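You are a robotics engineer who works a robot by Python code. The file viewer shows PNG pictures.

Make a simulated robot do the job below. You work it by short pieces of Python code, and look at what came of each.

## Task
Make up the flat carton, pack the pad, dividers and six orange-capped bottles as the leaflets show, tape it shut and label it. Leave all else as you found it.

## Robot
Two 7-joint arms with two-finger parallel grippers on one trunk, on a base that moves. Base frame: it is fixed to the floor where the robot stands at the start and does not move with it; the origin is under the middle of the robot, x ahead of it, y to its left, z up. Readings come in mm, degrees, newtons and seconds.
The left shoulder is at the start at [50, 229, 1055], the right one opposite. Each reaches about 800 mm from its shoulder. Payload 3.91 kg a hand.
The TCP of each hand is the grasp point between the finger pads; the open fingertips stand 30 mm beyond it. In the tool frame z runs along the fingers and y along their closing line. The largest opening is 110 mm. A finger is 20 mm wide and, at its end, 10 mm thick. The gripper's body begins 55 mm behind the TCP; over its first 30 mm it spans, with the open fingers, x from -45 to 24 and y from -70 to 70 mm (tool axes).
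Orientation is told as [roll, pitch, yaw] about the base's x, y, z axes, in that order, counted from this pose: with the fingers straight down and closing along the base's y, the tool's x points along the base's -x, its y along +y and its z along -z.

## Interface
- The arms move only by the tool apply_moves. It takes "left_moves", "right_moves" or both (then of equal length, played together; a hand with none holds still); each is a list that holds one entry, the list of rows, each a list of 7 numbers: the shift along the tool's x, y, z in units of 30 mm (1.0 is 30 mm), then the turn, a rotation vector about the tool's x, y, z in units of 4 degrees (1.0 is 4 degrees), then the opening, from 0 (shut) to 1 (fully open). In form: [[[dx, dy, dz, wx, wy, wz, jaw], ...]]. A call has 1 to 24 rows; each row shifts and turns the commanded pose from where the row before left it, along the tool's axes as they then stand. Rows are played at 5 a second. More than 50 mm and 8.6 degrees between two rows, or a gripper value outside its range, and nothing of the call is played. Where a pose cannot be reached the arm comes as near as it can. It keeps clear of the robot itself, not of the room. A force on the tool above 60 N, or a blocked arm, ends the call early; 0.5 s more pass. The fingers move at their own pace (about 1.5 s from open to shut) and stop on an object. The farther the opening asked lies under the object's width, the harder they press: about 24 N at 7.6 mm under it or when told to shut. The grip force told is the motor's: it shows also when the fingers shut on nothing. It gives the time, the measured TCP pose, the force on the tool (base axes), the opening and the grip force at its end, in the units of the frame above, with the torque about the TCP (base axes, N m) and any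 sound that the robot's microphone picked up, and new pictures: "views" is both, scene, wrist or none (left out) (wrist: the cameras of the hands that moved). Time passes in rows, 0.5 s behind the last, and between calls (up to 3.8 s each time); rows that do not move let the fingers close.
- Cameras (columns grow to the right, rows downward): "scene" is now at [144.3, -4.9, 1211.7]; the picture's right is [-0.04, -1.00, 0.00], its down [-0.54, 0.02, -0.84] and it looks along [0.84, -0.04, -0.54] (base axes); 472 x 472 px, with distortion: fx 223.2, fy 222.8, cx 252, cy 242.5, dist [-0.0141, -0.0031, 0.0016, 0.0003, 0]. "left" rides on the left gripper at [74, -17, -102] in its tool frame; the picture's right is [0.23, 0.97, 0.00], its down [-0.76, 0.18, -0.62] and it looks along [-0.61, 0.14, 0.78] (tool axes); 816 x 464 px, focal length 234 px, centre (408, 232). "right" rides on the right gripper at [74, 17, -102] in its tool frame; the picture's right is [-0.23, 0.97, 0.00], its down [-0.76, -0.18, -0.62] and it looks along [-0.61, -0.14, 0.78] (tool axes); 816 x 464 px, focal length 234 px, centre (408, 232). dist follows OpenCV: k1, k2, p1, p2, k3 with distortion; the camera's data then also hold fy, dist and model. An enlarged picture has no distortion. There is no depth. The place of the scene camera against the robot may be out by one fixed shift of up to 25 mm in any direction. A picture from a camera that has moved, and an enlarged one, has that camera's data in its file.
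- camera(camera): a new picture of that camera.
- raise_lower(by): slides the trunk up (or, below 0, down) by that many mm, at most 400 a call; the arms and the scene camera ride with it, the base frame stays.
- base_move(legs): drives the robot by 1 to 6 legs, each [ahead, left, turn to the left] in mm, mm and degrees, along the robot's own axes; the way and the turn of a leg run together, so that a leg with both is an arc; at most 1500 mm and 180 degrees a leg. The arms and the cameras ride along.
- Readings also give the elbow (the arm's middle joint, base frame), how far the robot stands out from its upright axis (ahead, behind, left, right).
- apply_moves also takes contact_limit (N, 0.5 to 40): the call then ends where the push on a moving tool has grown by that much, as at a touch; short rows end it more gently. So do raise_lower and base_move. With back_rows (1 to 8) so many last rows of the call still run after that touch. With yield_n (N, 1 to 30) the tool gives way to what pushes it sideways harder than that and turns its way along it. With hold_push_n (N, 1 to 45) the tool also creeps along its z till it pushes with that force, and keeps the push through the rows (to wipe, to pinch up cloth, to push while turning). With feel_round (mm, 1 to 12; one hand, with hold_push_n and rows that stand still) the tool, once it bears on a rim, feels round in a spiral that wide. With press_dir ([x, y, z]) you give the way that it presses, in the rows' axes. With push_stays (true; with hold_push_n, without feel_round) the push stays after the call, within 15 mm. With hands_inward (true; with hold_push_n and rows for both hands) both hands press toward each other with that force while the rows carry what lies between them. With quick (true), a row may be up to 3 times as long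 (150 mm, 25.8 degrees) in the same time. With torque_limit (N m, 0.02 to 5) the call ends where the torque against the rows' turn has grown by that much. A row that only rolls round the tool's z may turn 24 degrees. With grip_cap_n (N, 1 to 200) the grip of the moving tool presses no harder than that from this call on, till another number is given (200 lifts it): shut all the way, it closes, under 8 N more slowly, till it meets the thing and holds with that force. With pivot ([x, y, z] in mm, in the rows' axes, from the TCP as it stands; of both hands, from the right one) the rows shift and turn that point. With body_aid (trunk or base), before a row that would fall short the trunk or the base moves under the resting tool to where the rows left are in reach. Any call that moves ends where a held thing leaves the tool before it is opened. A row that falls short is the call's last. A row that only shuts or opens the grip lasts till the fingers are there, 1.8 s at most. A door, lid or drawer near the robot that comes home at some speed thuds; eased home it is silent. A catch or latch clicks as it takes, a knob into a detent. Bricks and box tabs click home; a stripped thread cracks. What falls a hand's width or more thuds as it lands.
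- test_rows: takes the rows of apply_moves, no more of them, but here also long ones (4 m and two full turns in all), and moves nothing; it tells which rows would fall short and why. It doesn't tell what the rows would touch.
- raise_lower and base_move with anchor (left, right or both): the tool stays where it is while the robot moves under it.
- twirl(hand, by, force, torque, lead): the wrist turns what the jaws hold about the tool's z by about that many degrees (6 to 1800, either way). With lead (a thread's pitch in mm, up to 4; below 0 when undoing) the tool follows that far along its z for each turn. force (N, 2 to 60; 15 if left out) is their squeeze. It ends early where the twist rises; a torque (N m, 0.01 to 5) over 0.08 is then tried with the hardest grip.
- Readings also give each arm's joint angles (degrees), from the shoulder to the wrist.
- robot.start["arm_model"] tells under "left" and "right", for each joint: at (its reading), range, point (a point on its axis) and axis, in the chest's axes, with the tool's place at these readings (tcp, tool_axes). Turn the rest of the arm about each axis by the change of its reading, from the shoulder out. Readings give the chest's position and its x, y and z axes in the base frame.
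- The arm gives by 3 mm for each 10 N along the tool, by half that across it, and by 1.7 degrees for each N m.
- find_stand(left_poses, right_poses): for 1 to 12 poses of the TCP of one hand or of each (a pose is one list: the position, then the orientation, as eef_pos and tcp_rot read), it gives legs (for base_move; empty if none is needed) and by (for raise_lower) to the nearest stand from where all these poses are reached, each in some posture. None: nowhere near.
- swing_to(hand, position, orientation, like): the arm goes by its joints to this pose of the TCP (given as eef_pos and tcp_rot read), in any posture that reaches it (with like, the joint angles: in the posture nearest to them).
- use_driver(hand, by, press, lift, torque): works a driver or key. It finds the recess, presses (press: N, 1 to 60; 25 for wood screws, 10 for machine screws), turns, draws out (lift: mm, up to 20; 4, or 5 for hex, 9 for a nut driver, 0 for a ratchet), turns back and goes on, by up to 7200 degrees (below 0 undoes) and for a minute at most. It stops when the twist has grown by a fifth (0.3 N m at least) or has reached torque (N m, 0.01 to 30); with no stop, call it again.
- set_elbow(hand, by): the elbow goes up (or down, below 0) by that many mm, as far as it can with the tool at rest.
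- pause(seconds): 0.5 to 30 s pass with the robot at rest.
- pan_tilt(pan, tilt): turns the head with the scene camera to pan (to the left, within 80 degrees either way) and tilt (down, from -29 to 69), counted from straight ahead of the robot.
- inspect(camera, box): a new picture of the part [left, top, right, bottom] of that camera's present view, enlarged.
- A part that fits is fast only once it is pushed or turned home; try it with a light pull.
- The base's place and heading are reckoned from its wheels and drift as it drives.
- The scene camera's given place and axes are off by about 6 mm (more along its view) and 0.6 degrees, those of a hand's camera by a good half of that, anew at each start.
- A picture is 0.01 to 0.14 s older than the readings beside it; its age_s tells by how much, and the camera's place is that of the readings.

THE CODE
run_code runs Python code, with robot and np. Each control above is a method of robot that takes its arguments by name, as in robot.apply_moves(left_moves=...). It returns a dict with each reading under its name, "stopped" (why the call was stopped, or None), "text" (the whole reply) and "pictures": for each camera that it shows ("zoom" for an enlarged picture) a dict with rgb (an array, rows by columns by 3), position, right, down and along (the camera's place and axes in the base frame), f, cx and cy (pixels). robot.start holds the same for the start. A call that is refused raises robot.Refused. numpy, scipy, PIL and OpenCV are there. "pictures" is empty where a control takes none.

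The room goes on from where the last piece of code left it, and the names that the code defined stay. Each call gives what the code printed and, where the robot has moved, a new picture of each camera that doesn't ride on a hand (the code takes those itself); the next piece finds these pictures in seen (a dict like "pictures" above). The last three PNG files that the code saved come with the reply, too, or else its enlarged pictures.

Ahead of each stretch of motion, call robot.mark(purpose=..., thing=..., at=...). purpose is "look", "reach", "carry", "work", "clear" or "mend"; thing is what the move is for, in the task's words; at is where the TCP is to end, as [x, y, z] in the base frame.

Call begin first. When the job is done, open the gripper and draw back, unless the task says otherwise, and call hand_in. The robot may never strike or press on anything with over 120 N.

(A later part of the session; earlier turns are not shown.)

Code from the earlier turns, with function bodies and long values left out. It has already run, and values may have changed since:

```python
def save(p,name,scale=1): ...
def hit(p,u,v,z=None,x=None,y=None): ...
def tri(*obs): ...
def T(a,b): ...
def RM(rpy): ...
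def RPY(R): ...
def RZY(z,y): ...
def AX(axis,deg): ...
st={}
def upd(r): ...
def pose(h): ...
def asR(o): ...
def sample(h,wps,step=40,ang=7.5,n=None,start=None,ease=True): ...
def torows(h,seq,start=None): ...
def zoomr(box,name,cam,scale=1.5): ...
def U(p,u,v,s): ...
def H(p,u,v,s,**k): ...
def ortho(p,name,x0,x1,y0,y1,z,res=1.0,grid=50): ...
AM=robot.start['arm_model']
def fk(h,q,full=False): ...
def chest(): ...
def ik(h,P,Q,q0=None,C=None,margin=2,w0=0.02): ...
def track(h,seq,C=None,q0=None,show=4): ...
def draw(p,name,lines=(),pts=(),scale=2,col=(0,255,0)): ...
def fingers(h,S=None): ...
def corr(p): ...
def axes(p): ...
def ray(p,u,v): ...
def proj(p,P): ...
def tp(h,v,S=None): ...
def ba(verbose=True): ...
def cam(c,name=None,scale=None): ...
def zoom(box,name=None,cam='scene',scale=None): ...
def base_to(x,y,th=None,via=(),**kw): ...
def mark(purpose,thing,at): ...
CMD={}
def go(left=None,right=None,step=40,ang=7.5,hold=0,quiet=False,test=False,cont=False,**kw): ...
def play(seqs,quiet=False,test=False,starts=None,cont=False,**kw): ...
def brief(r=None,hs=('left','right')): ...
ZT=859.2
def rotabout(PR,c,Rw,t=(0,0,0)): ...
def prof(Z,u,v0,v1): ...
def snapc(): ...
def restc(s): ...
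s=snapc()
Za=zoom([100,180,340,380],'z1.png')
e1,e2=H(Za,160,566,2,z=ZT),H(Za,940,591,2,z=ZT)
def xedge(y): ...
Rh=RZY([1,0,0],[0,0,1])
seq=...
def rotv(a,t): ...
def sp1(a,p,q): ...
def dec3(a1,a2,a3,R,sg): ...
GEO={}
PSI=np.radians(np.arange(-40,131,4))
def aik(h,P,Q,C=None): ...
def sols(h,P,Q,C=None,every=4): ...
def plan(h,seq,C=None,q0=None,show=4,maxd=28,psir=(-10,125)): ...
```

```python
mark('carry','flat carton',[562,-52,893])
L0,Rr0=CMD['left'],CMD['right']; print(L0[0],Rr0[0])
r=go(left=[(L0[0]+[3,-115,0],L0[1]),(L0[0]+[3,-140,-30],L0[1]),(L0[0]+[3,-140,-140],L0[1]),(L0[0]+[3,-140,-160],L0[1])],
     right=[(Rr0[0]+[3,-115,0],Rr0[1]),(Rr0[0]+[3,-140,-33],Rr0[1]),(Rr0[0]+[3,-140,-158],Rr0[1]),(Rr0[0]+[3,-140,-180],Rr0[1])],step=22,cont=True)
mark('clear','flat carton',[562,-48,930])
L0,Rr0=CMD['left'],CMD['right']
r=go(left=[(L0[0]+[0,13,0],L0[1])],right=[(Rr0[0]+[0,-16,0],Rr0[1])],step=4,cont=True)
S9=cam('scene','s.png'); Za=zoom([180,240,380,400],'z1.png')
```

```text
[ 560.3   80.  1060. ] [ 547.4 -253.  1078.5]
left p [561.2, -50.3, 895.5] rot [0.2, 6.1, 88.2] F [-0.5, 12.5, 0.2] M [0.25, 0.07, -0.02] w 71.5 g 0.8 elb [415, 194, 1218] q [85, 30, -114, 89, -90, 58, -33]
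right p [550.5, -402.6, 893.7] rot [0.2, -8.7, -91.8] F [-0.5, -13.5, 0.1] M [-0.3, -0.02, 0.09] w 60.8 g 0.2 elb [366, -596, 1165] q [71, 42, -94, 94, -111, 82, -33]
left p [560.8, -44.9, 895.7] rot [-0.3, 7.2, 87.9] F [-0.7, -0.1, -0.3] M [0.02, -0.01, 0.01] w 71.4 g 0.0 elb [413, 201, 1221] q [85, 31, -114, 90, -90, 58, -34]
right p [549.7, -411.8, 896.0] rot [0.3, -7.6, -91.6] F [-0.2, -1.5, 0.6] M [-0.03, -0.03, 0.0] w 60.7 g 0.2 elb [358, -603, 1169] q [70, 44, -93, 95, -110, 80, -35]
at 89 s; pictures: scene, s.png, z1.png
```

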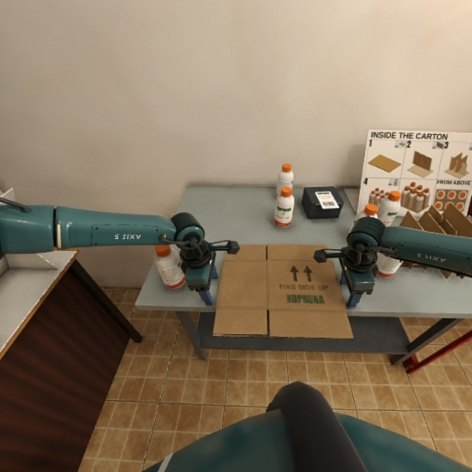

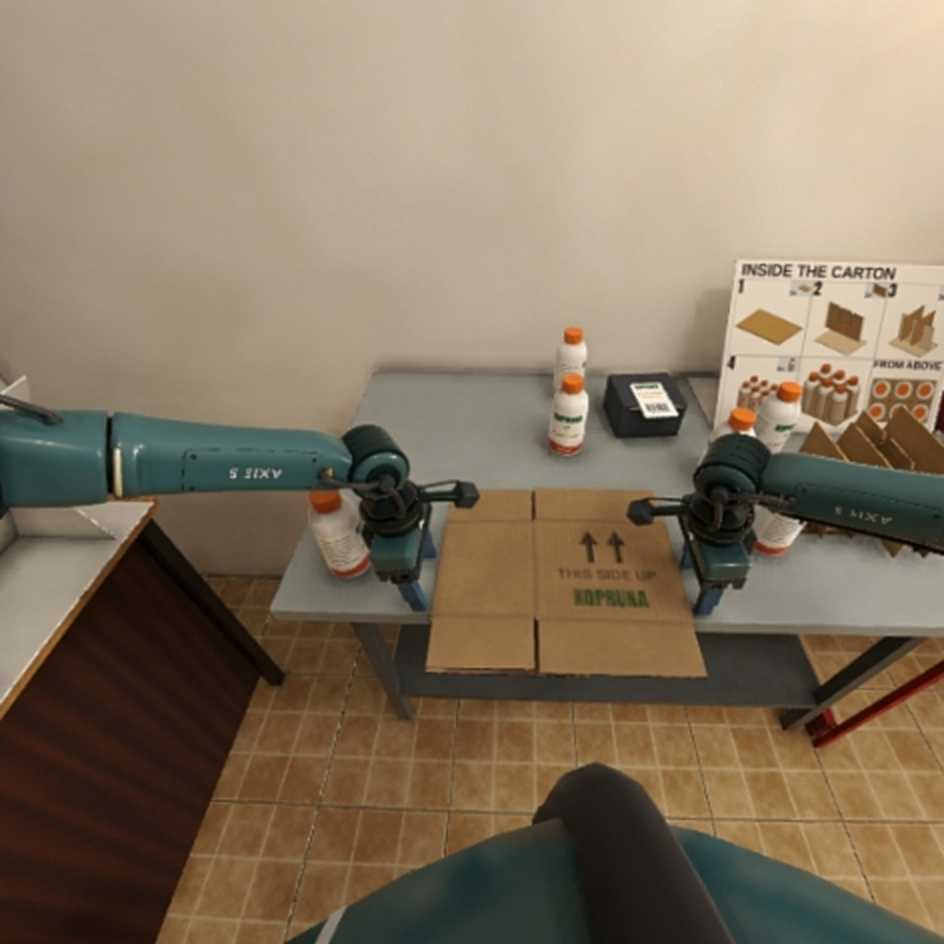

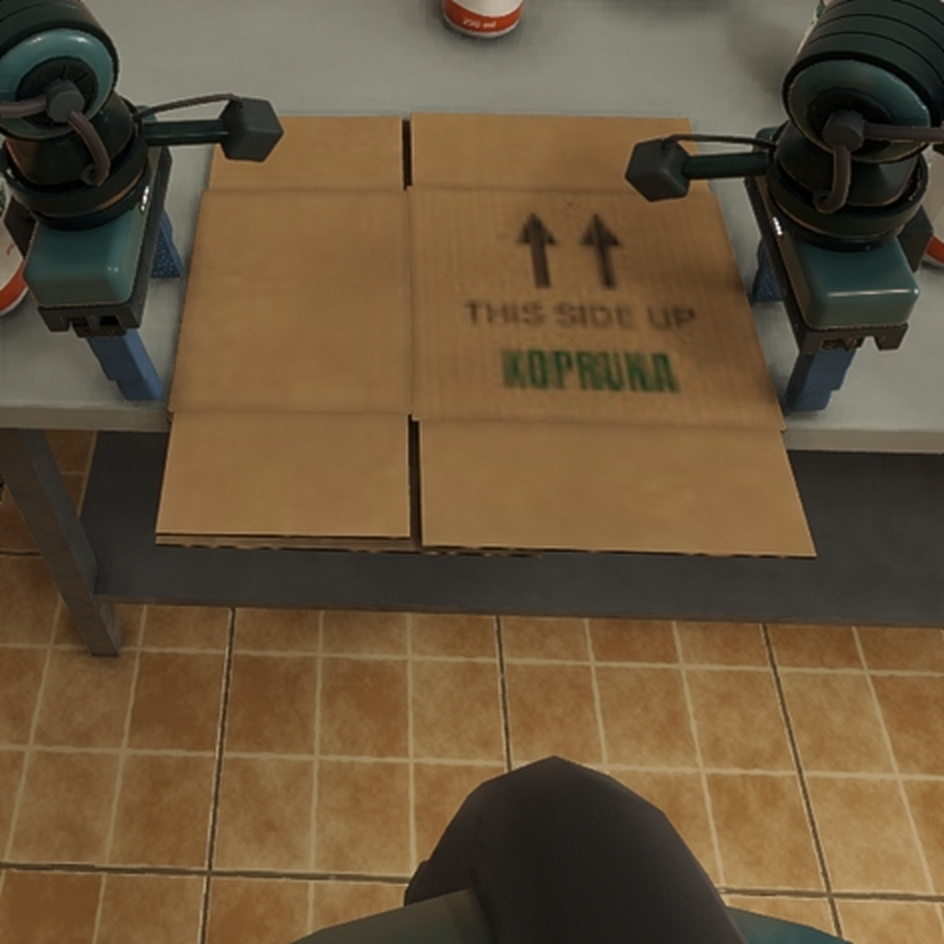

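```python
cl,cr=H(Za,169,411,2,z=867),H(Za,786,429,2,z=871.5); print(cl,cr,H(Za,204,191,2,z=867),H(Za,414,420,2,z=871.5))
print('flap tips',H(Za,422,545,2,z=871.5),H(Za,816,554,2,z=871.5),'LL end',H(Za,541,553,2,z=862),H(Za,157,543,2,z=862))
ey=(H(Za,157,543,2,z=862)-H(Za,816,554,2,z=871.5)); ey[2]=0; ey/=np.linalg.norm(ey); ex=np.cross(ey,[0,0,1]); ez=np.array([0,0,1.]); print(ex*100)
def hand_pts(P,Q,w=110):
    pts=[(sx*10,sy*(w/2+10),30) for sx in(1,-1) for sy in(1,-1)]+[(sx*24,sy*70,z) for sx in(1,-1) for sy in(1,-1) for z in(-55,-120)]+[(-45,0,-60),(-45,0,-110),(98,0,-100),(74,0,-85),(0,0,-190)]
    return np.array(pts)@Q.T+P
def simswing(h,q0,q1,n=8,C=None):
    c,A=chest() if C is None else (np.array(C[:3],float),AX([0,0,1],C[3] if len(C)>3 else 0))
    for t in np.linspace(0,1,n+1):
        q=np.array(q0)*(1-t)+np.array(q1)*t; p,R,pts,_=fk(h,q,True); P=A@p+c; Q=A@R; hp=hand_pts(P,Q,60)
        print('%.2f'%t,np.round(P),'z',np.round(Q[:,2]*100),'min',np.round(hp.min(0)),'max',np.round(hp.max(0)),'elb',np.round(A@pts[3]+c),'wr',np.round(A@pts[5]+c))
Rg=RZY(ex,-ez)
sols('right',[385,-285,830],Rg,every=4)
qa=ik('right',[500,-420,985],RM([0,-10,-92]))[0]; print(qa)
s=aik('right',[385,-285,830],Rg); qb=s[0][1,np.argmin(abs(np.degrees(PSI)-52))]; print(qb)
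simswing('right',qa,qb)
```

```text
[510.  -61.6 867. ] [ 495.9 -394.4  871.5] [667.7 -66.8 867. ] [ 501.8 -195.2  871.5]
flap tips [ 434.7 -195.5  871.5] [ 429.6 -388.8  871.5] LL end [ 434.3 -255.6  862. ] [440.  -62.9 862. ]
[99.9 -3.2  0. ]
wrist [ 195.1 -279.   830. ]
 br 0 psi -40 [ -41  -17   -6   95   -8   35 -101] m 5 elb [ -41. -308. 1014.]
 br 0 psi -24 [ -39   -6  -17   95   20   36 -121] m 17 elb [ -39. -365.  997.]
 br 0 psi -8 [ -34    5  -28   95   43   42 -137] m 28 elb [ -22. -420.  984.]
 br 0 psi 8 [ -28   15  -40   95   60   52 -148] m 24 elb [  11. -468.  974.]
 br 0 psi 24 [ -19   23  -54   95   74   63 -153] m 18 elb [  56. -506.  969.]
 br 0 psi 40 [  -8   28  -70   95   86   75 -155] m 16 elb [ 109. -532.  969.]
 br 0 psi 56 [   6   31  -87   95   96   87 -155] m 16 elb [ 167. -542.  973.]
 br 0 psi 72 [  19   29 -105   95  107   98 -153] m 16 elb [ 225. -536.  983.]
 br 0 psi 88 [  31   25 -121   95  119  109 -148] m 5 elb [ 279. -515.  996.]
 br 1 psi -24 [ -39   -6  -17   95 -160  -36   59] m 3 elb [ -39. -365.  997.]
 br 1 psi -8 [ -34    5  -28   95 -137  -42   43] m 26 elb [ -22. -420.  984.]
 br 1 psi 8 [ -28   15  -40   95 -120  -52   32] m 37 elb [  11. -468.  974.]
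 br 1 psi 24 [ -19   23  -54   95 -106  -63   27] m 45 elb [  56. -506.  969.]
 br 1 psi 40 [ -8  28 -70  95 -94 -75  25] m 40 elb [ 109. -532.  969.]
 br 1 psi 56 [  6  31 -87  95 -84 -87  25] m 28 elb [ 167. -542.  973.]
 br 1 psi 72 [  19   29 -105   95  -73  -98   27] m 16 elb [ 225. -536.  983.]
 br 1 psi 88 [  31   25 -121   95  -61 -109   32] m 5 elb [ 279. -515.  996.]
[  78.3   53.   -90.3  113.  -104.9   92.7  -27.3]
[  2.2  30.3 -82.9  95.4 -86.5 -83.6  24.5]
0.00 [ 500. -420.  985.] z [ -1. -17. -98.] min [ 430. -454.  954.] max [ 572. -306. 1172.] elb [ 337. -637. 1208.] wr [ 501. -387. 1172.]
0.12 [ 492. -338.  928.] z [ -1.  19. -98.] min [ 420. -403.  896.] max [ 566. -262. 1115.] elb [ 339. -626. 1172.] wr [ 493. -375. 1115.]
0.25 [ 479. -262.  897.] z [  2.  53. -85.] min [ 403. -365.  860.] max [ 552. -227. 1059.] elb [ 333. -616. 1135.] wr [ 476. -362. 1059.]
0.38 [ 470. -203.  886.] z [ 11.  77. -63.] min [ 385. -349.  846.] max [ 535. -158. 1017.] elb [ 319. -604. 1098.] wr [ 449. -349. 1005.]
0.50 [ 467. -168.  885.] z [ 29.  88. -37.] min [ 369. -336.  843.] max [ 514. -122.  993.] elb [ 298. -592. 1063.] wr [ 412. -336.  955.]
0.62 [ 467. -163.  882.] z [ 52.  84. -15.] min [ 355. -322.  822.] max [ 508. -117.  970.] elb [ 270. -580. 1031.] wr [ 368. -322.  912.]
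0.75 [ 460. -185.  872.] z [76. 65. -2.] min [ 316. -318.  799.] max [ 499. -146.  948.] elb [ 236. -567. 1005.] wr [ 316. -308.  875.]
0.88 [ 436. -229.  852.] z [94. 34.  2.] min [ 258. -354.  776.] max [ 471. -204.  924.] elb [ 196. -554.  985.] wr [ 258. -294.  848.]
1.00 [ 385. -285.  830.] z [100.  -3.  -0.] min [ 195. -380.  760.] max [ 415. -237.  900.] elb [ 152. -541.  972.] wr [ 195. -279.  830.]
at 89 s; pictures: none, as the robot has not moved
```

```python
C=[24,-171,1249,0]
qa=ik('right',[445,-470,1020],RM([0,-5,-92]),C=C)[0]; print(qa)
s=aik('right',[380,-340,935],Rg,C); qb=s[0][1,np.argmin(abs(np.degrees(PSI)-60))]; print(qb)
simswing('right',qa,qb,C=C)
K0=np.array([500.,-261.5,ZT+3])
seq=sample('right',[([385,-285,830],Rg),([440,-285,830],Rg),([455,-220,861],Rg)],start=(np.array([380,-340,935.]),Rg))
pr=(seq[-1][0],Rg)
seq+=[(*rotabout(pr,K0,AX(ex,a)),0) for a in range(8,113,8)]
p90=rotabout(pr,K0,AX(ex,90))
seq+=sample('right',[p90,(p90[0]+[30,0,60],p90[1]),([560,-300,1075],AX(ey,90)@p90[1])],start=seq[-1][:2])
plan('right',seq,C,qb);
```

```text
[ 80.7  62.5 -86.1 111.3 -98.7  91.4 -39.2]
[  1.5  44.7 -68.2 119.7 -76.8 -72.6  12.5]
0.00 [ 445. -470. 1020.] z [  -0.   -9. -100.] min [ 374. -510.  989.] max [ 516. -364. 1209.] elb [ 233. -666. 1224.] wr [ 446. -453. 1209.]
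0.12 [ 443. -389.  974.] z [  5.  25. -97.] min [ 365. -459.  942.] max [ 513. -319. 1158.] elb [ 236. -659. 1195.] wr [ 434. -436. 1158.]
0.25 [ 434. -313.  953.] z [ 10.  56. -83.] min [ 348. -419.  921.] max [ 502. -279. 1110.] elb [ 234. -653. 1164.] wr [ 415. -419. 1110.]
0.38 [ 424. -254.  953.] z [ 19.  78. -59.] min [ 329. -402.  918.] max [ 486. -210. 1088.] elb [ 224. -645. 1132.] wr [ 389. -402. 1066.]
0.50 [ 421. -219.  964.] z [ 34.  88. -33.] min [ 313. -387.  928.] max [ 469. -173. 1079.] elb [ 209. -638. 1101.] wr [ 356. -387. 1027.]
0.62 [ 423. -214.  975.] z [ 54.  83. -10.] min [ 302. -372.  916.] max [ 468. -168. 1056.] elb [ 187. -630. 1073.] wr [ 319. -372.  994.]
0.75 [ 424. -237.  976.] z [77. 64.  5.] min [ 278. -367.  898.] max [ 466. -196. 1046.] elb [ 158. -622. 1049.] wr [ 278. -358.  967.]
0.88 [ 413. -282.  962.] z [94. 34.  7.] min [ 235. -406.  879.] max [ 450. -255. 1031.] elb [ 125. -614. 1029.] wr [ 235. -346.  948.]
1.00 [ 380. -340.  935.] z [100.  -3.  -0.] min [ 190. -435.  865.] max [ 410. -292. 1005.] elb [  88. -605. 1016.] wr [ 190. -334.  935.]
0 [ 382. -322.  900.] q [  1  39 -69 111 -80 -72  16] m 32 elb [  87. -580.  996.] wr [ 192. -316.  900.]
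4 [ 440. -285.  830.] q [ 10  26 -72  87 -80 -69  25] m 46 elb [ 132. -519.  968.] wr [ 250. -279.  830.]
8 [ 455. -221.  872.] q [ 16  19 -75  90 -74 -72  31] m 41 elb [ 161. -482.  962.] wr [ 265. -215.  872.]
12 [ 455. -232.  891.] q [ 15  22 -74  95 -72 -72  59] m 43 elb [ 157. -497.  966.] wr [ 265. -226.  891.]
16 [ 454. -252.  901.] q [ 14  25 -71  99 -72 -70  90] m 44 elb [ 148. -515.  970.] wr [ 264. -246.  901.]
20 [ 453. -274.  900.] q [ 11  28 -68 101 -74 -67 123] m 42 elb [ 135. -529.  973.] wr [ 263. -268.  900.]
24 [ 469. -259.  932.] q [ 25  29 -81 105 -62 -77  99] m 37 elb [ 195. -534.  997.] wr [ 279. -253.  932.]
28 [ 503. -269.  990.] q [ 52  35 -88 119 -15 -86  90] m 24 elb [ 283. -560. 1085.] wr [ 327. -264. 1063.]
32 [ 528. -283. 1028.] q [ 79  36 -90 114  41 -81  83] m 30 elb [ 330. -568. 1197.] wr [ 413. -279. 1179.]
36 [ 554. -297. 1066.] q [  98   30 -101   88   91  -79   60] m 35 elb [ 351. -536. 1286.] wr [ 529. -296. 1254.]
37 [ 560. -300. 1075.] q [  99   26 -101   79   99  -85   53] m 30 elb [ 357. -521. 1290.] wr [ 560. -300. 1265.]
min margin 24
at 89 s; pictures: none, as the robot has not moved
```

```python
mark('reach','bottom flap of the carton',[390,-285,830])
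go(left=[([565,-48,925],RM([0,3,88])),([610,-55,930],RM([0,0,88]),0.45)],right=[([545,-420,940],RM([0,-6,-92])),([510,-470,1020],RM([0,-5,-92]),0.22)],step=35)
base_to(24,-169,0)
def swing(h,P,Q,like=None):
    kw={} if like is None else {'like':[float(x) for x in like]}
    r=upd(robot.swing_to(hand=h,position=[float(x) for x in P],orientation=[float(x) for x in RPY(asR(Q))],**kw)); CMD[h]=(np.array(P,float),asR(Q)); brief(r,[h]); return r
swing('right',[380,-340,935],Rg,qb)
S9=cam('scene','s.png'); R6=cam('right','r.png')
```

```text
left p [611.5, -54.7, 930.1] rot [0.1, 0.5, 88.1] F [-0.7, 0.0, -1.0] M [-0.02, 0.03, -0.02] w 49.2 g 0.2 elb [432, 159, 1233] q [88, 23, -112, 77, -86, 67, -38]
right p [508.1, -468.3, 1020.3] rot [0.2, -5.1, -92.1] F [0.4, -0.7, 0.6] M [-0.02, 0.0, 0.03] w 24.0 g 0.0 elb [299, -666, 1221] q [80, 62, -86, 112, -99, 92, -38]
left p [547.2, -57.8, 930.7] rot [0.0, 0.5, 88.0] F [0.6, 0.0, 1.0] M [0.0, 0.03, -0.01] w 49.2 g 0.2 elb [369, 157, 1233] q [88, 23, -112, 77, -86, 67, -38]
right p [443.3, -470.3, 1019.6] rot [0.2, -5.2, -92.2] F [0.5, 0.5, 0.2] M [0.01, -0.02, -0.03] w 24.0 g 0.0 elb [234, -666, 1222] q [80, 62, -86, 112, -99, 92, -38]
base [24.8, -172.9, -0.2] chest [24.9, -174.2, 1249.1]
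right p [380.1, -339.6, 935.2] rot [-89.9, 0.1, 88.2] F [0.2, 0.4, 0.7] M [0.0, 0.01, 0.01] w 24.0 g 0.1 elb [79, -602, 1010] q [-1, 43, -65, 120, -78, -71, 12]
at 96 s; pictures: scene, s.png, r.png
```

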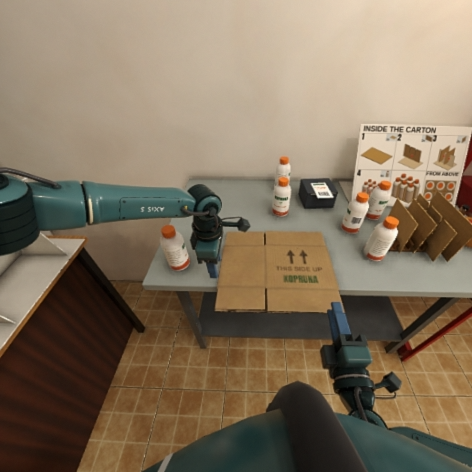

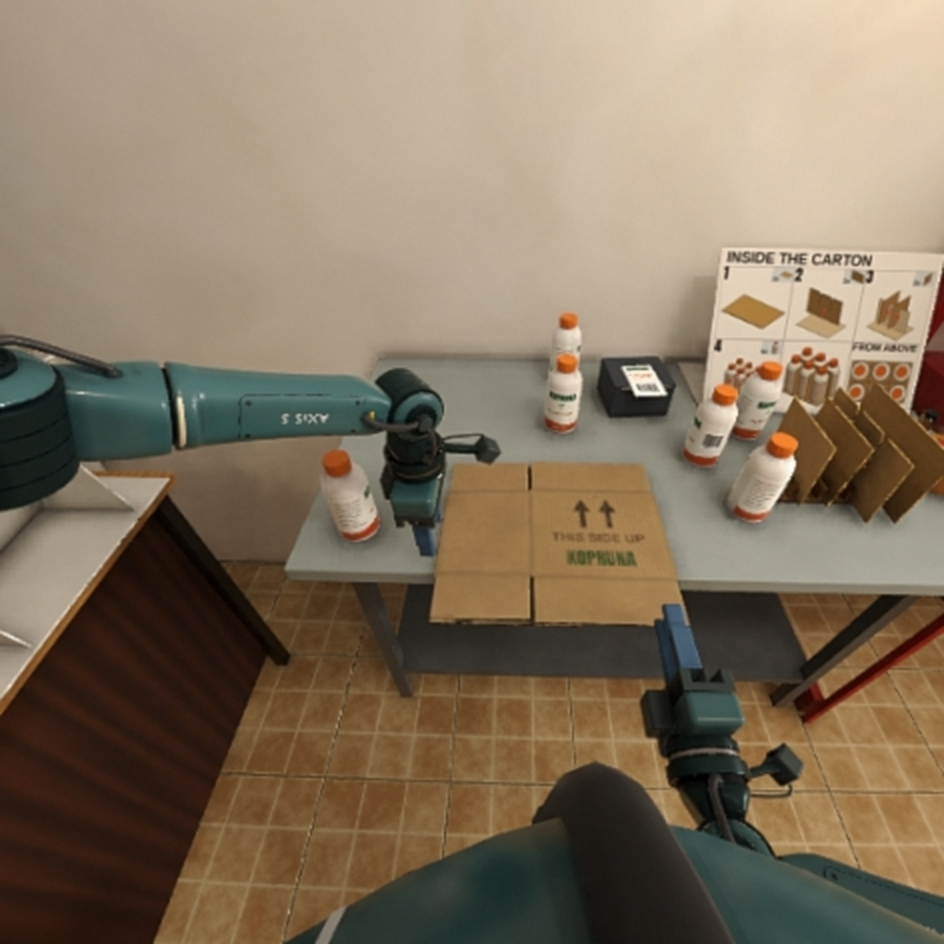

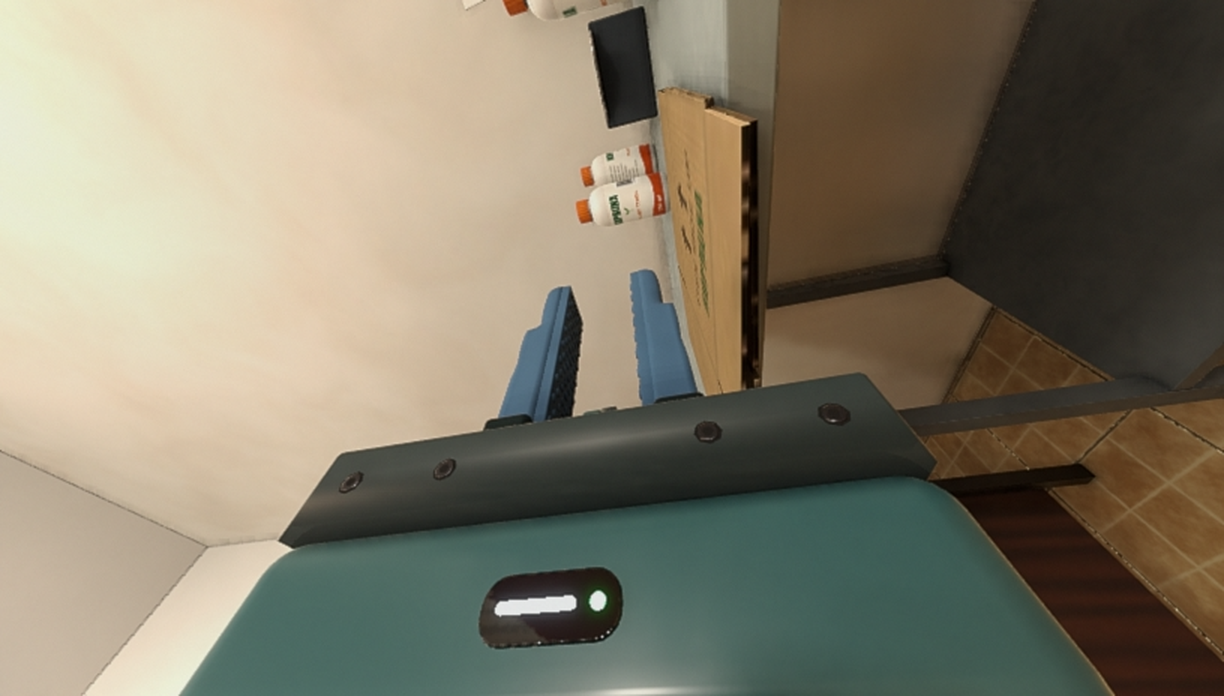

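```python
go(left=[([553,-200,925],RM([0,0,88])),([553,-203,910],RM([0,0,88]))],right=[([383,-300,850],Rg),([388,-284,828],Rg)],step=30)
r=go(left=[([553,-203,893],RM([0,0,88]))],step=2.5,contact_limit=3)
Za=zoom([200,220,360,340],'z1.png'); R6=cam('right','r.png')
```

```text
left p [552.6, -204.3, 911.1] rot [0.2, 0.0, 88.0] F [-0.9, -0.2, 1.2] M [-0.01, 0.01, 0.01] w 49.2 g 0.1 elb [383, 18, 1201] q [81, -3, -109, 52, -85, 70, -36]
right p [387.5, -282.5, 827.7] rot [-90.2, 0.1, 88.2] F [-0.1, 1.0, 0.3] M [0.0, -0.04, -0.03] w 24.0 g 0.1 elb [90, -516, 969] q [2, 26, -70, 89, -88, -70, 26]
STOPPED: stopped in row 6 (left hand): the force on the tool changed by as much as was asked; the commanded pose now li
left p [553.1, -202.2, 902.9] rot [0.1, 0.0, 88.0] F [0.4, 0.3, 1.1] M [0.02, 0.0, 0.03] w 49.2 g 0.1 elb [377, 18, 1198] q [80, -3, -110, 51, -86, 69, -36]
at 100 s; pictures: scene, z1.png, r.png
```

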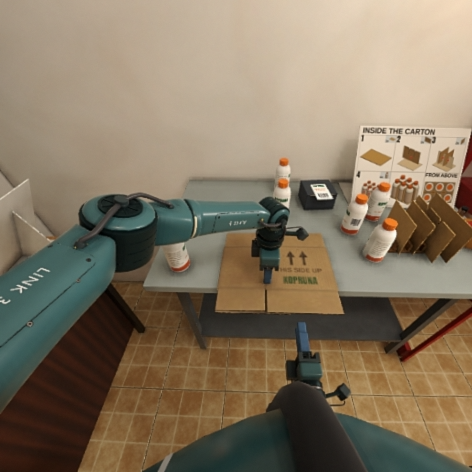

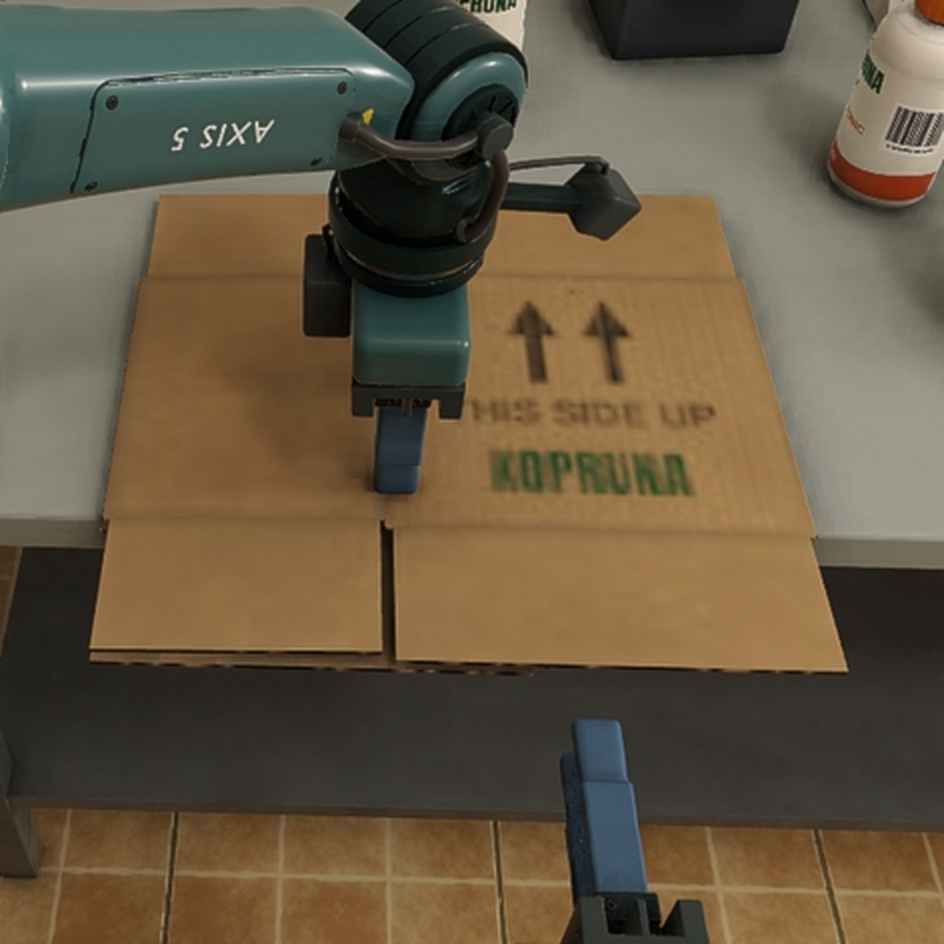

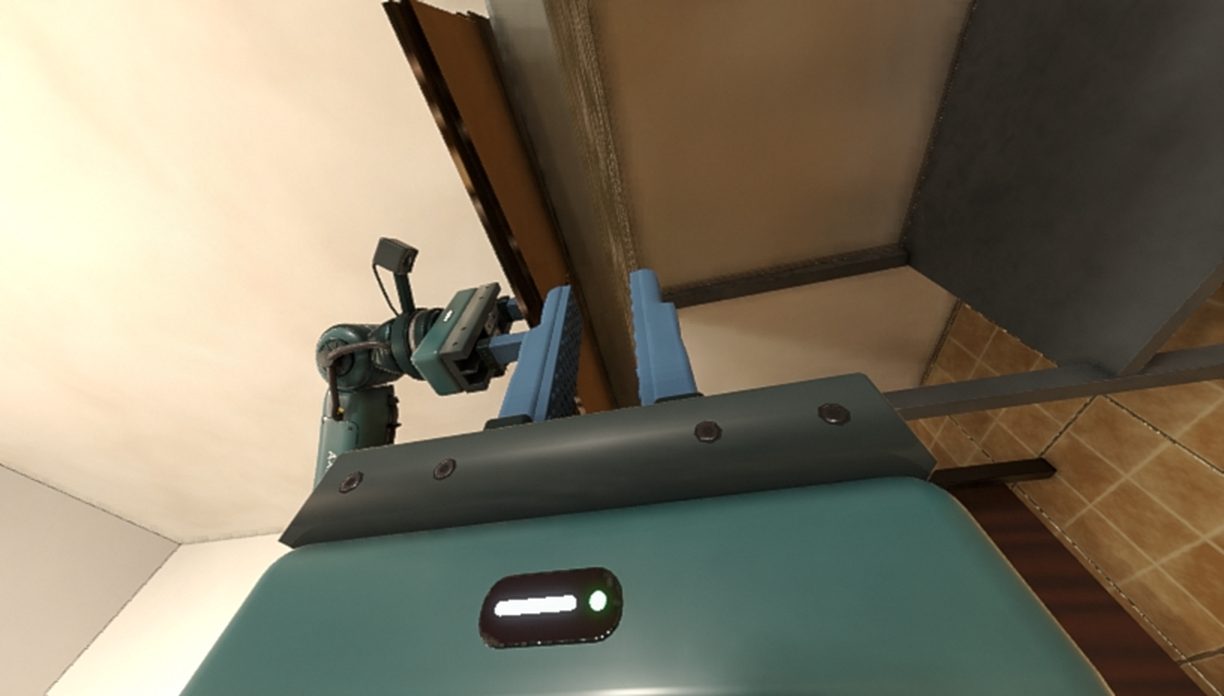

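```python
cl,cr=H(Za,104,518,2,z=867),H(Za,818,536,2,z=871.5); LLend=H(Za,534,671,2,z=862); print(cl,cr,LLend,H(Za,396,659,2,z=871.5),H(Za,847,669,2,z=871.5))
K0=LLend+ex*67-ey*3.5; K0[2]=ZT+3.5; print('knee',K0)
def CP(a,b,z): return K0*[1,1,0]+ex*a+ey*b+ez*z
mark('work','bottom flap of the carton',CP(-60,-20,855))
go(right=[(CP(-60,-20,830),Rg)],step=25,quiet=True)
r=go(right=[(CP(-60,-20,855),Rg)],step=4,contact_limit=12,hold=2); brief(None,['left'])
Za=zoom([200,220,360,340],'z1.png'); R6=cam('right','r.png')
```

```text
[510.7 -61.8 867. ] [ 496.3 -395.   871.5] [ 434.7 -256.3  862. ] [ 435.6 -195.7  871.5] [ 430.1 -388.8  871.5]
knee [ 501.6 -261.9  862.7]
right p [441.0, -280.4, 850.4] rot [-89.5, 0.0, 88.2] F [3.7, 1.4, -7.6] M [-0.07, 0.22, -0.05] w 22.5 g 0.1 elb [116, -517, 967] q [6, 25, -66, 91, -82, -65, 21]
left p [552.5, -202.6, 906.6] rot [0.5, 0.1, 87.9] F [-3.1, 0.7, 11.8] M [0.0, 0.43, -0.07] w 50.1 g 2.1 elb [380, 17, 1199] q [81, -3, -109, 52, -85, 70, -37]
at 103 s; pictures: scene, z1.png, r.png
```

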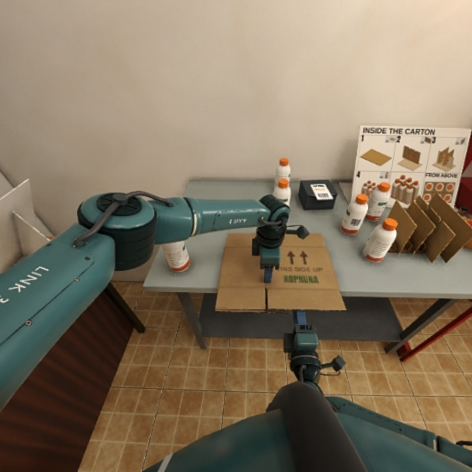

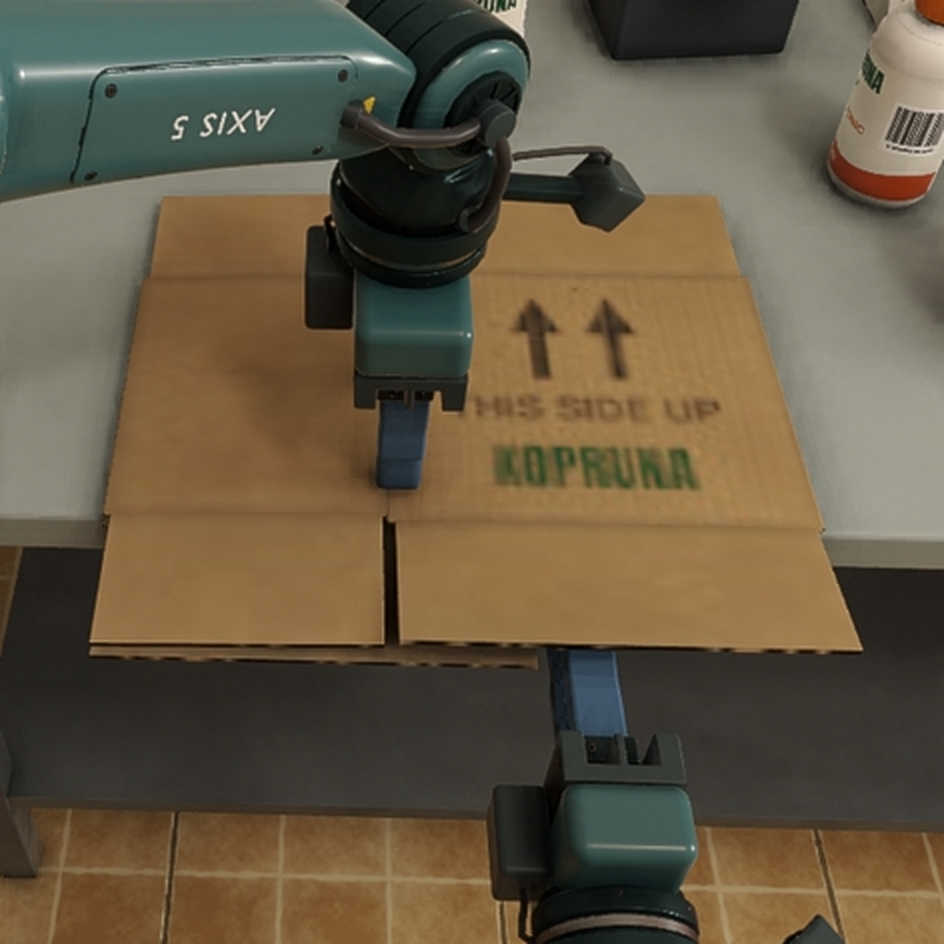

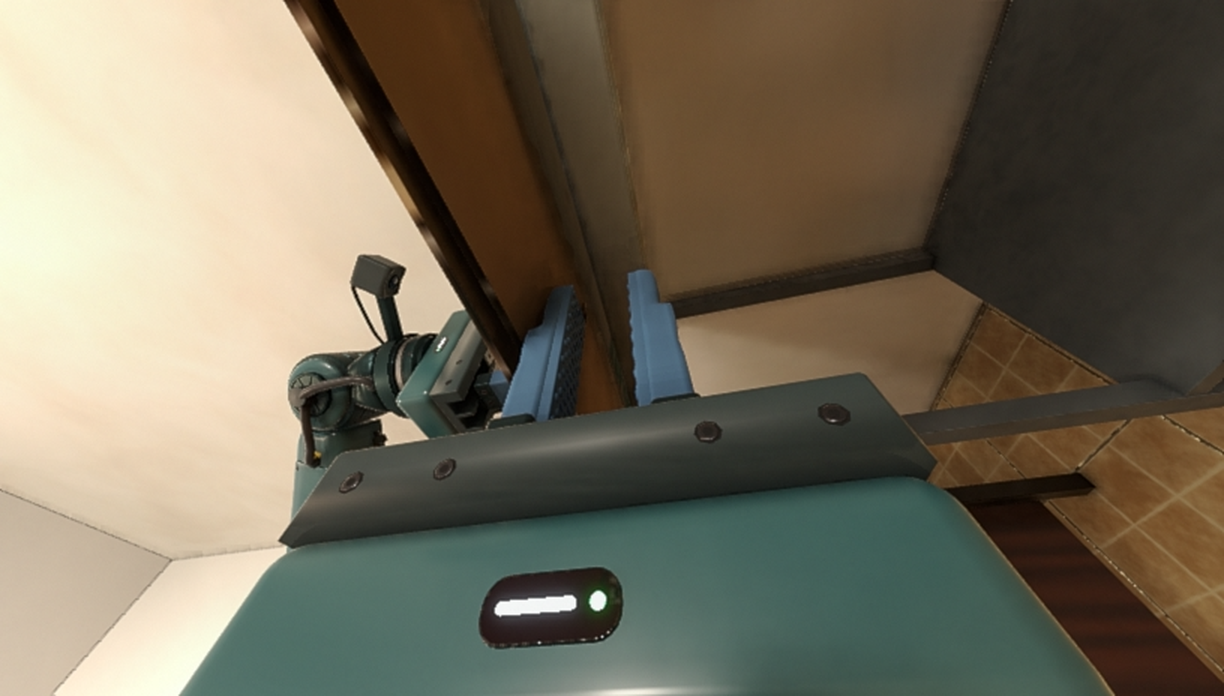

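```python
lp=pose('left')[0]
r=go(left=[(CMD['left'][0]+[0,0,-5],CMD['left'][1])],right=[(CP(-62,-20,867),Rg)],step=3,cont=True,contact_limit=15,hold=2)
Za=zoom([200,220,360,340],'z1.png'); R6=cam('right','r.png')
```

```text
STOPPED: stopped in row 6 (left hand): the force on the tool changed by as much as was asked; the commanded pose now li
left p [553.1, -203.9, 911.6] rot [1.6, 0.5, 87.6] F [-1.8, 0.7, 5.3] M [0.03, 0.23, 0.04] w 49.4 g 0.4 elb [380, 17, 1199] q [81, -3, -108, 51, -84, 71, -38]
right p [438.7, -281.4, 856.8] rot [-88.6, 0.3, 88.1] F [1.2, -0.1, -5.0] M [-0.04, 0.09, -0.02] w 22.7 g 0.2 elb [111, -520, 966] q [5, 25, -65, 93, -81, -64, 18]
at 104 s; pictures: scene, z1.png, r.png
```

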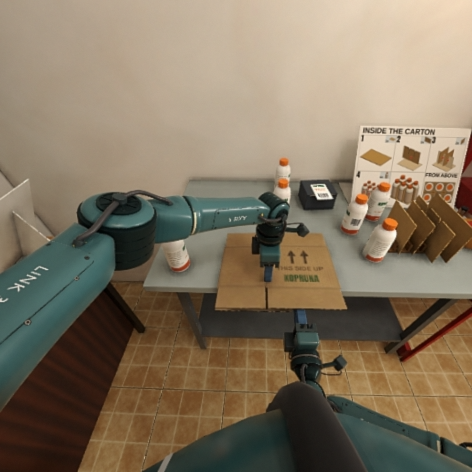

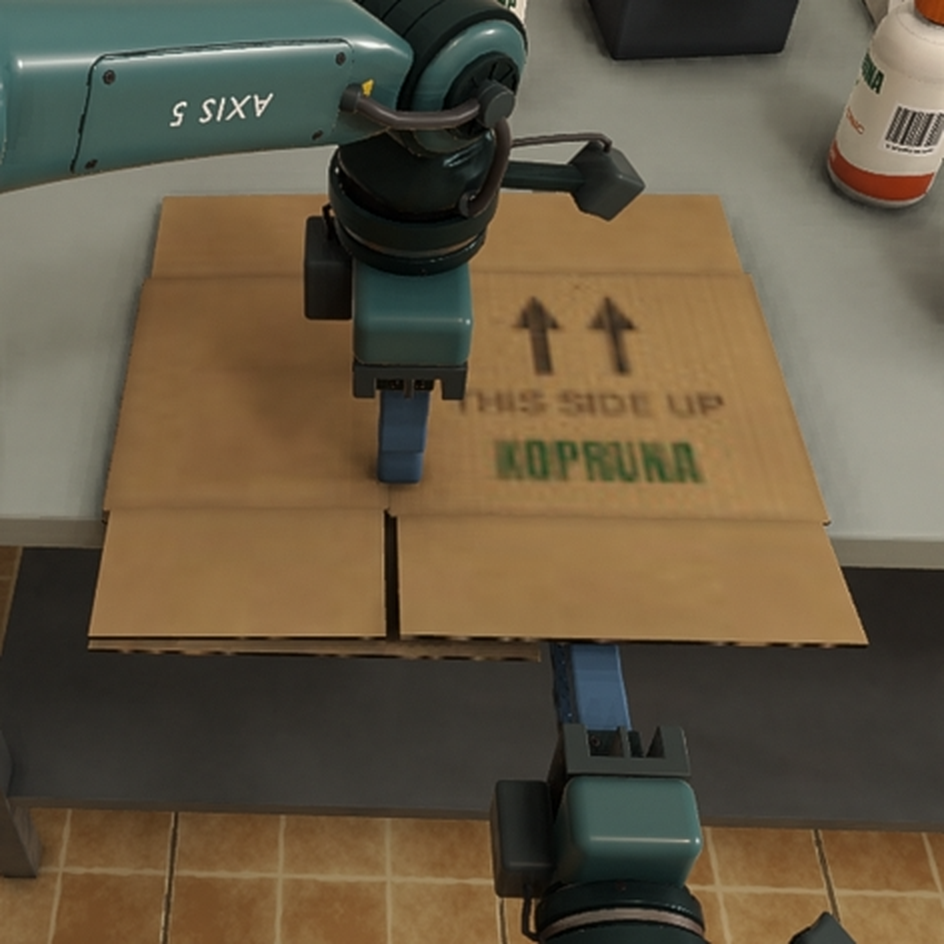

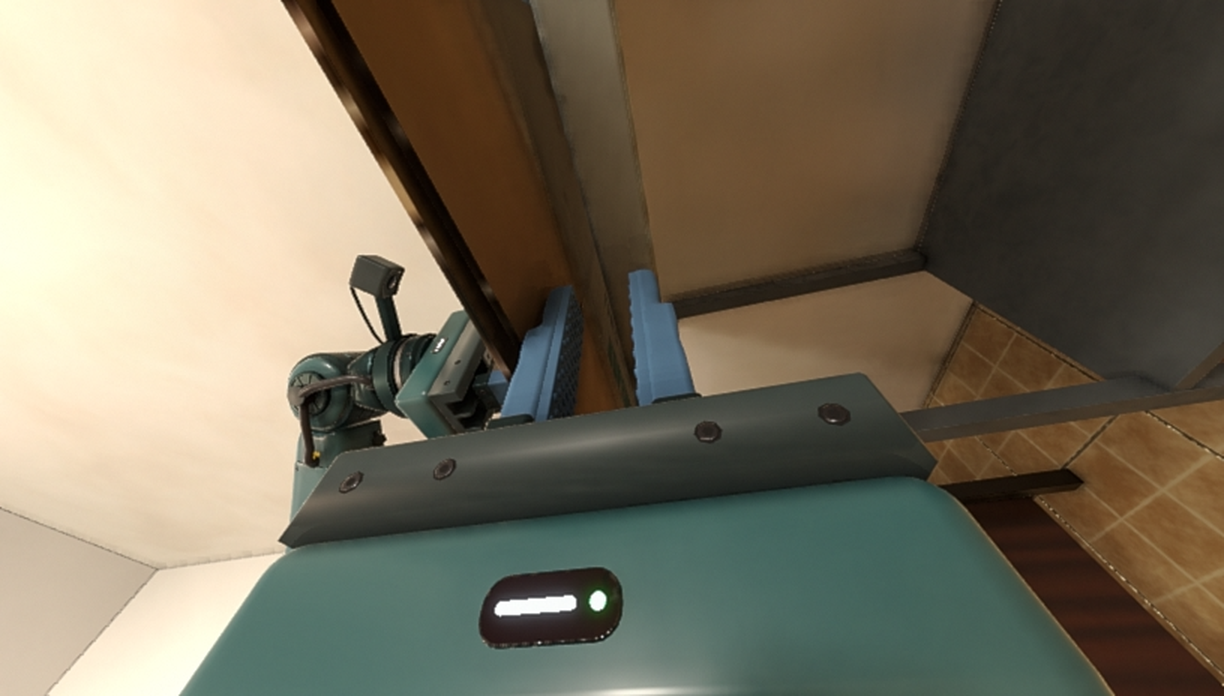

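```python
r=go(left=[([553,-203,897],RM([0,0,88]))],step=3,hold=3); brief(None,['right'])
Za=zoom([200,220,360,340],'z1.png'); R6=cam('right','r.png')
```

```text
left p [552.6, -204.6, 905.8] rot [0.6, 0.0, 88.1] F [-4.1, 2.5, 22.8] M [0.0, 0.79, -0.05] w 50.2 g 2.0 elb [378, 15, 1199] q [80, -4, -109, 51, -85, 70, -37]
right p [438.6, -281.5, 853.9] rot [-87.9, 0.4, 88.1] F [4.4, -0.2, -16.1] M [-0.07, 0.3, -0.05] w 20.7 g 0.0 elb [109, -518, 966] q [5, 25, -65, 92, -80, -64, 18]
at 106 s; pictures: scene, z1.png, r.png
```

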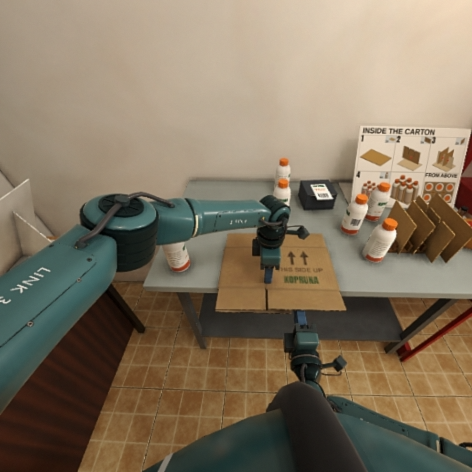

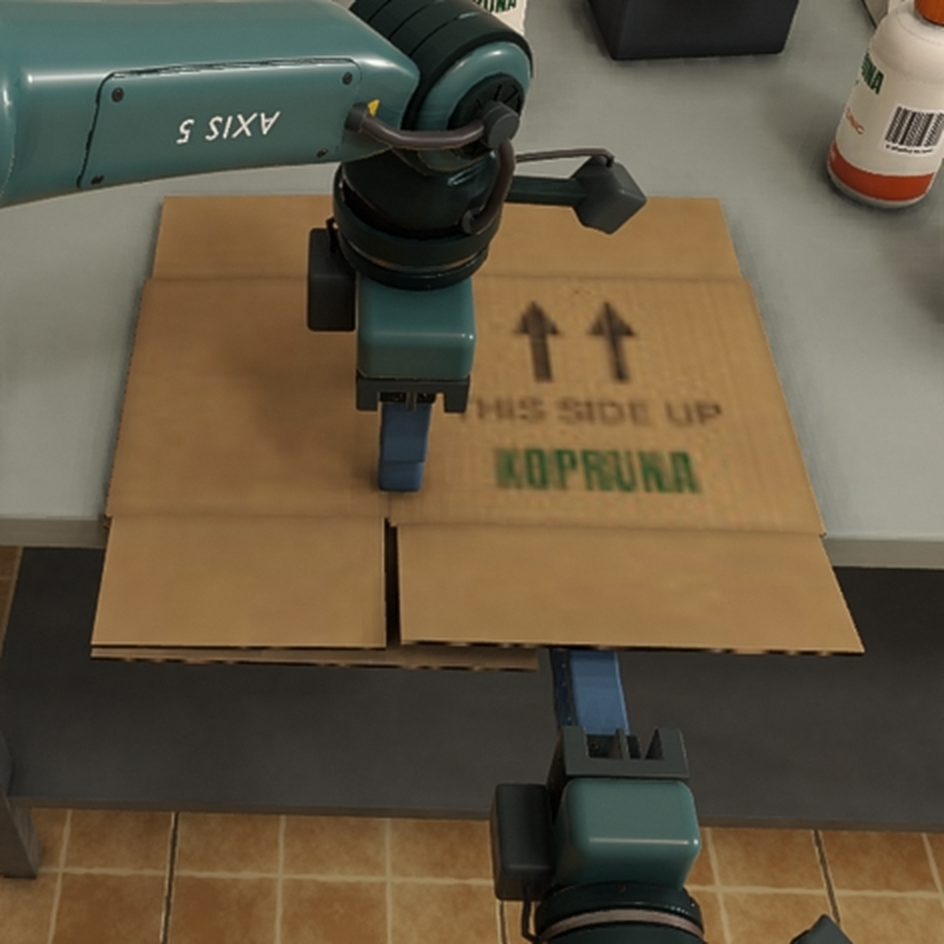

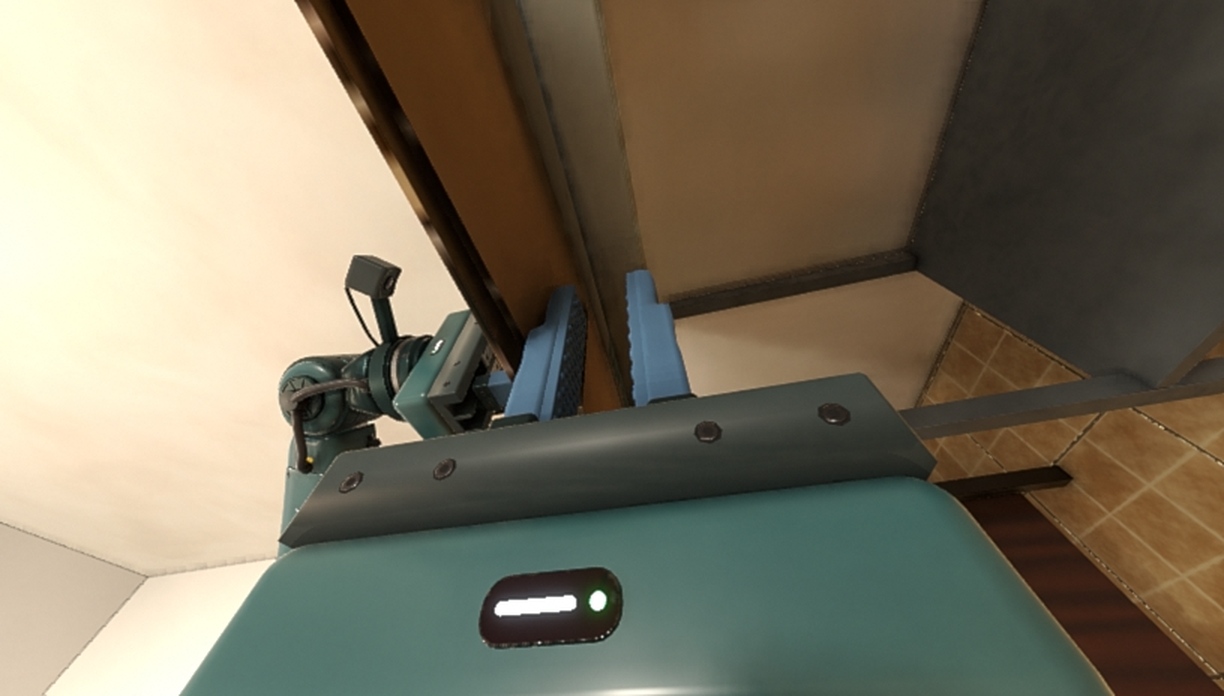

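```python
r=go(right=[(CP(-66,-20,847),Rg),(CP(-84,-19,850),Rg),(CP(-84,-18,858),Rg)],step=5,hold=2); brief(None,['left'])
Za=zoom([250,270,330,340],'z1.png'); R6=zoom([230,60,480,300],'r.png',cam='right')
```

```text
right p [418.0, -277.1, 855.9] rot [-89.3, -0.2, 88.2] F [10.5, 0.8, -17.5] M [0.04, 0.73, 0.0] w 20.7 g 0.1 elb [100, -520, 969] q [3, 25, -66, 94, -83, -66, 19]
left p [550.0, -203.8, 905.6] rot [1.1, 0.1, 87.5] F [-11.8, 2.4, 25.0] M [0.07, 0.97, -0.27] w 51.6 g 5.4 elb [378, 15, 1199] q [80, -4, -109, 51, -85, 70, -38]
at 108 s; pictures: scene, z1.png, r.png
```

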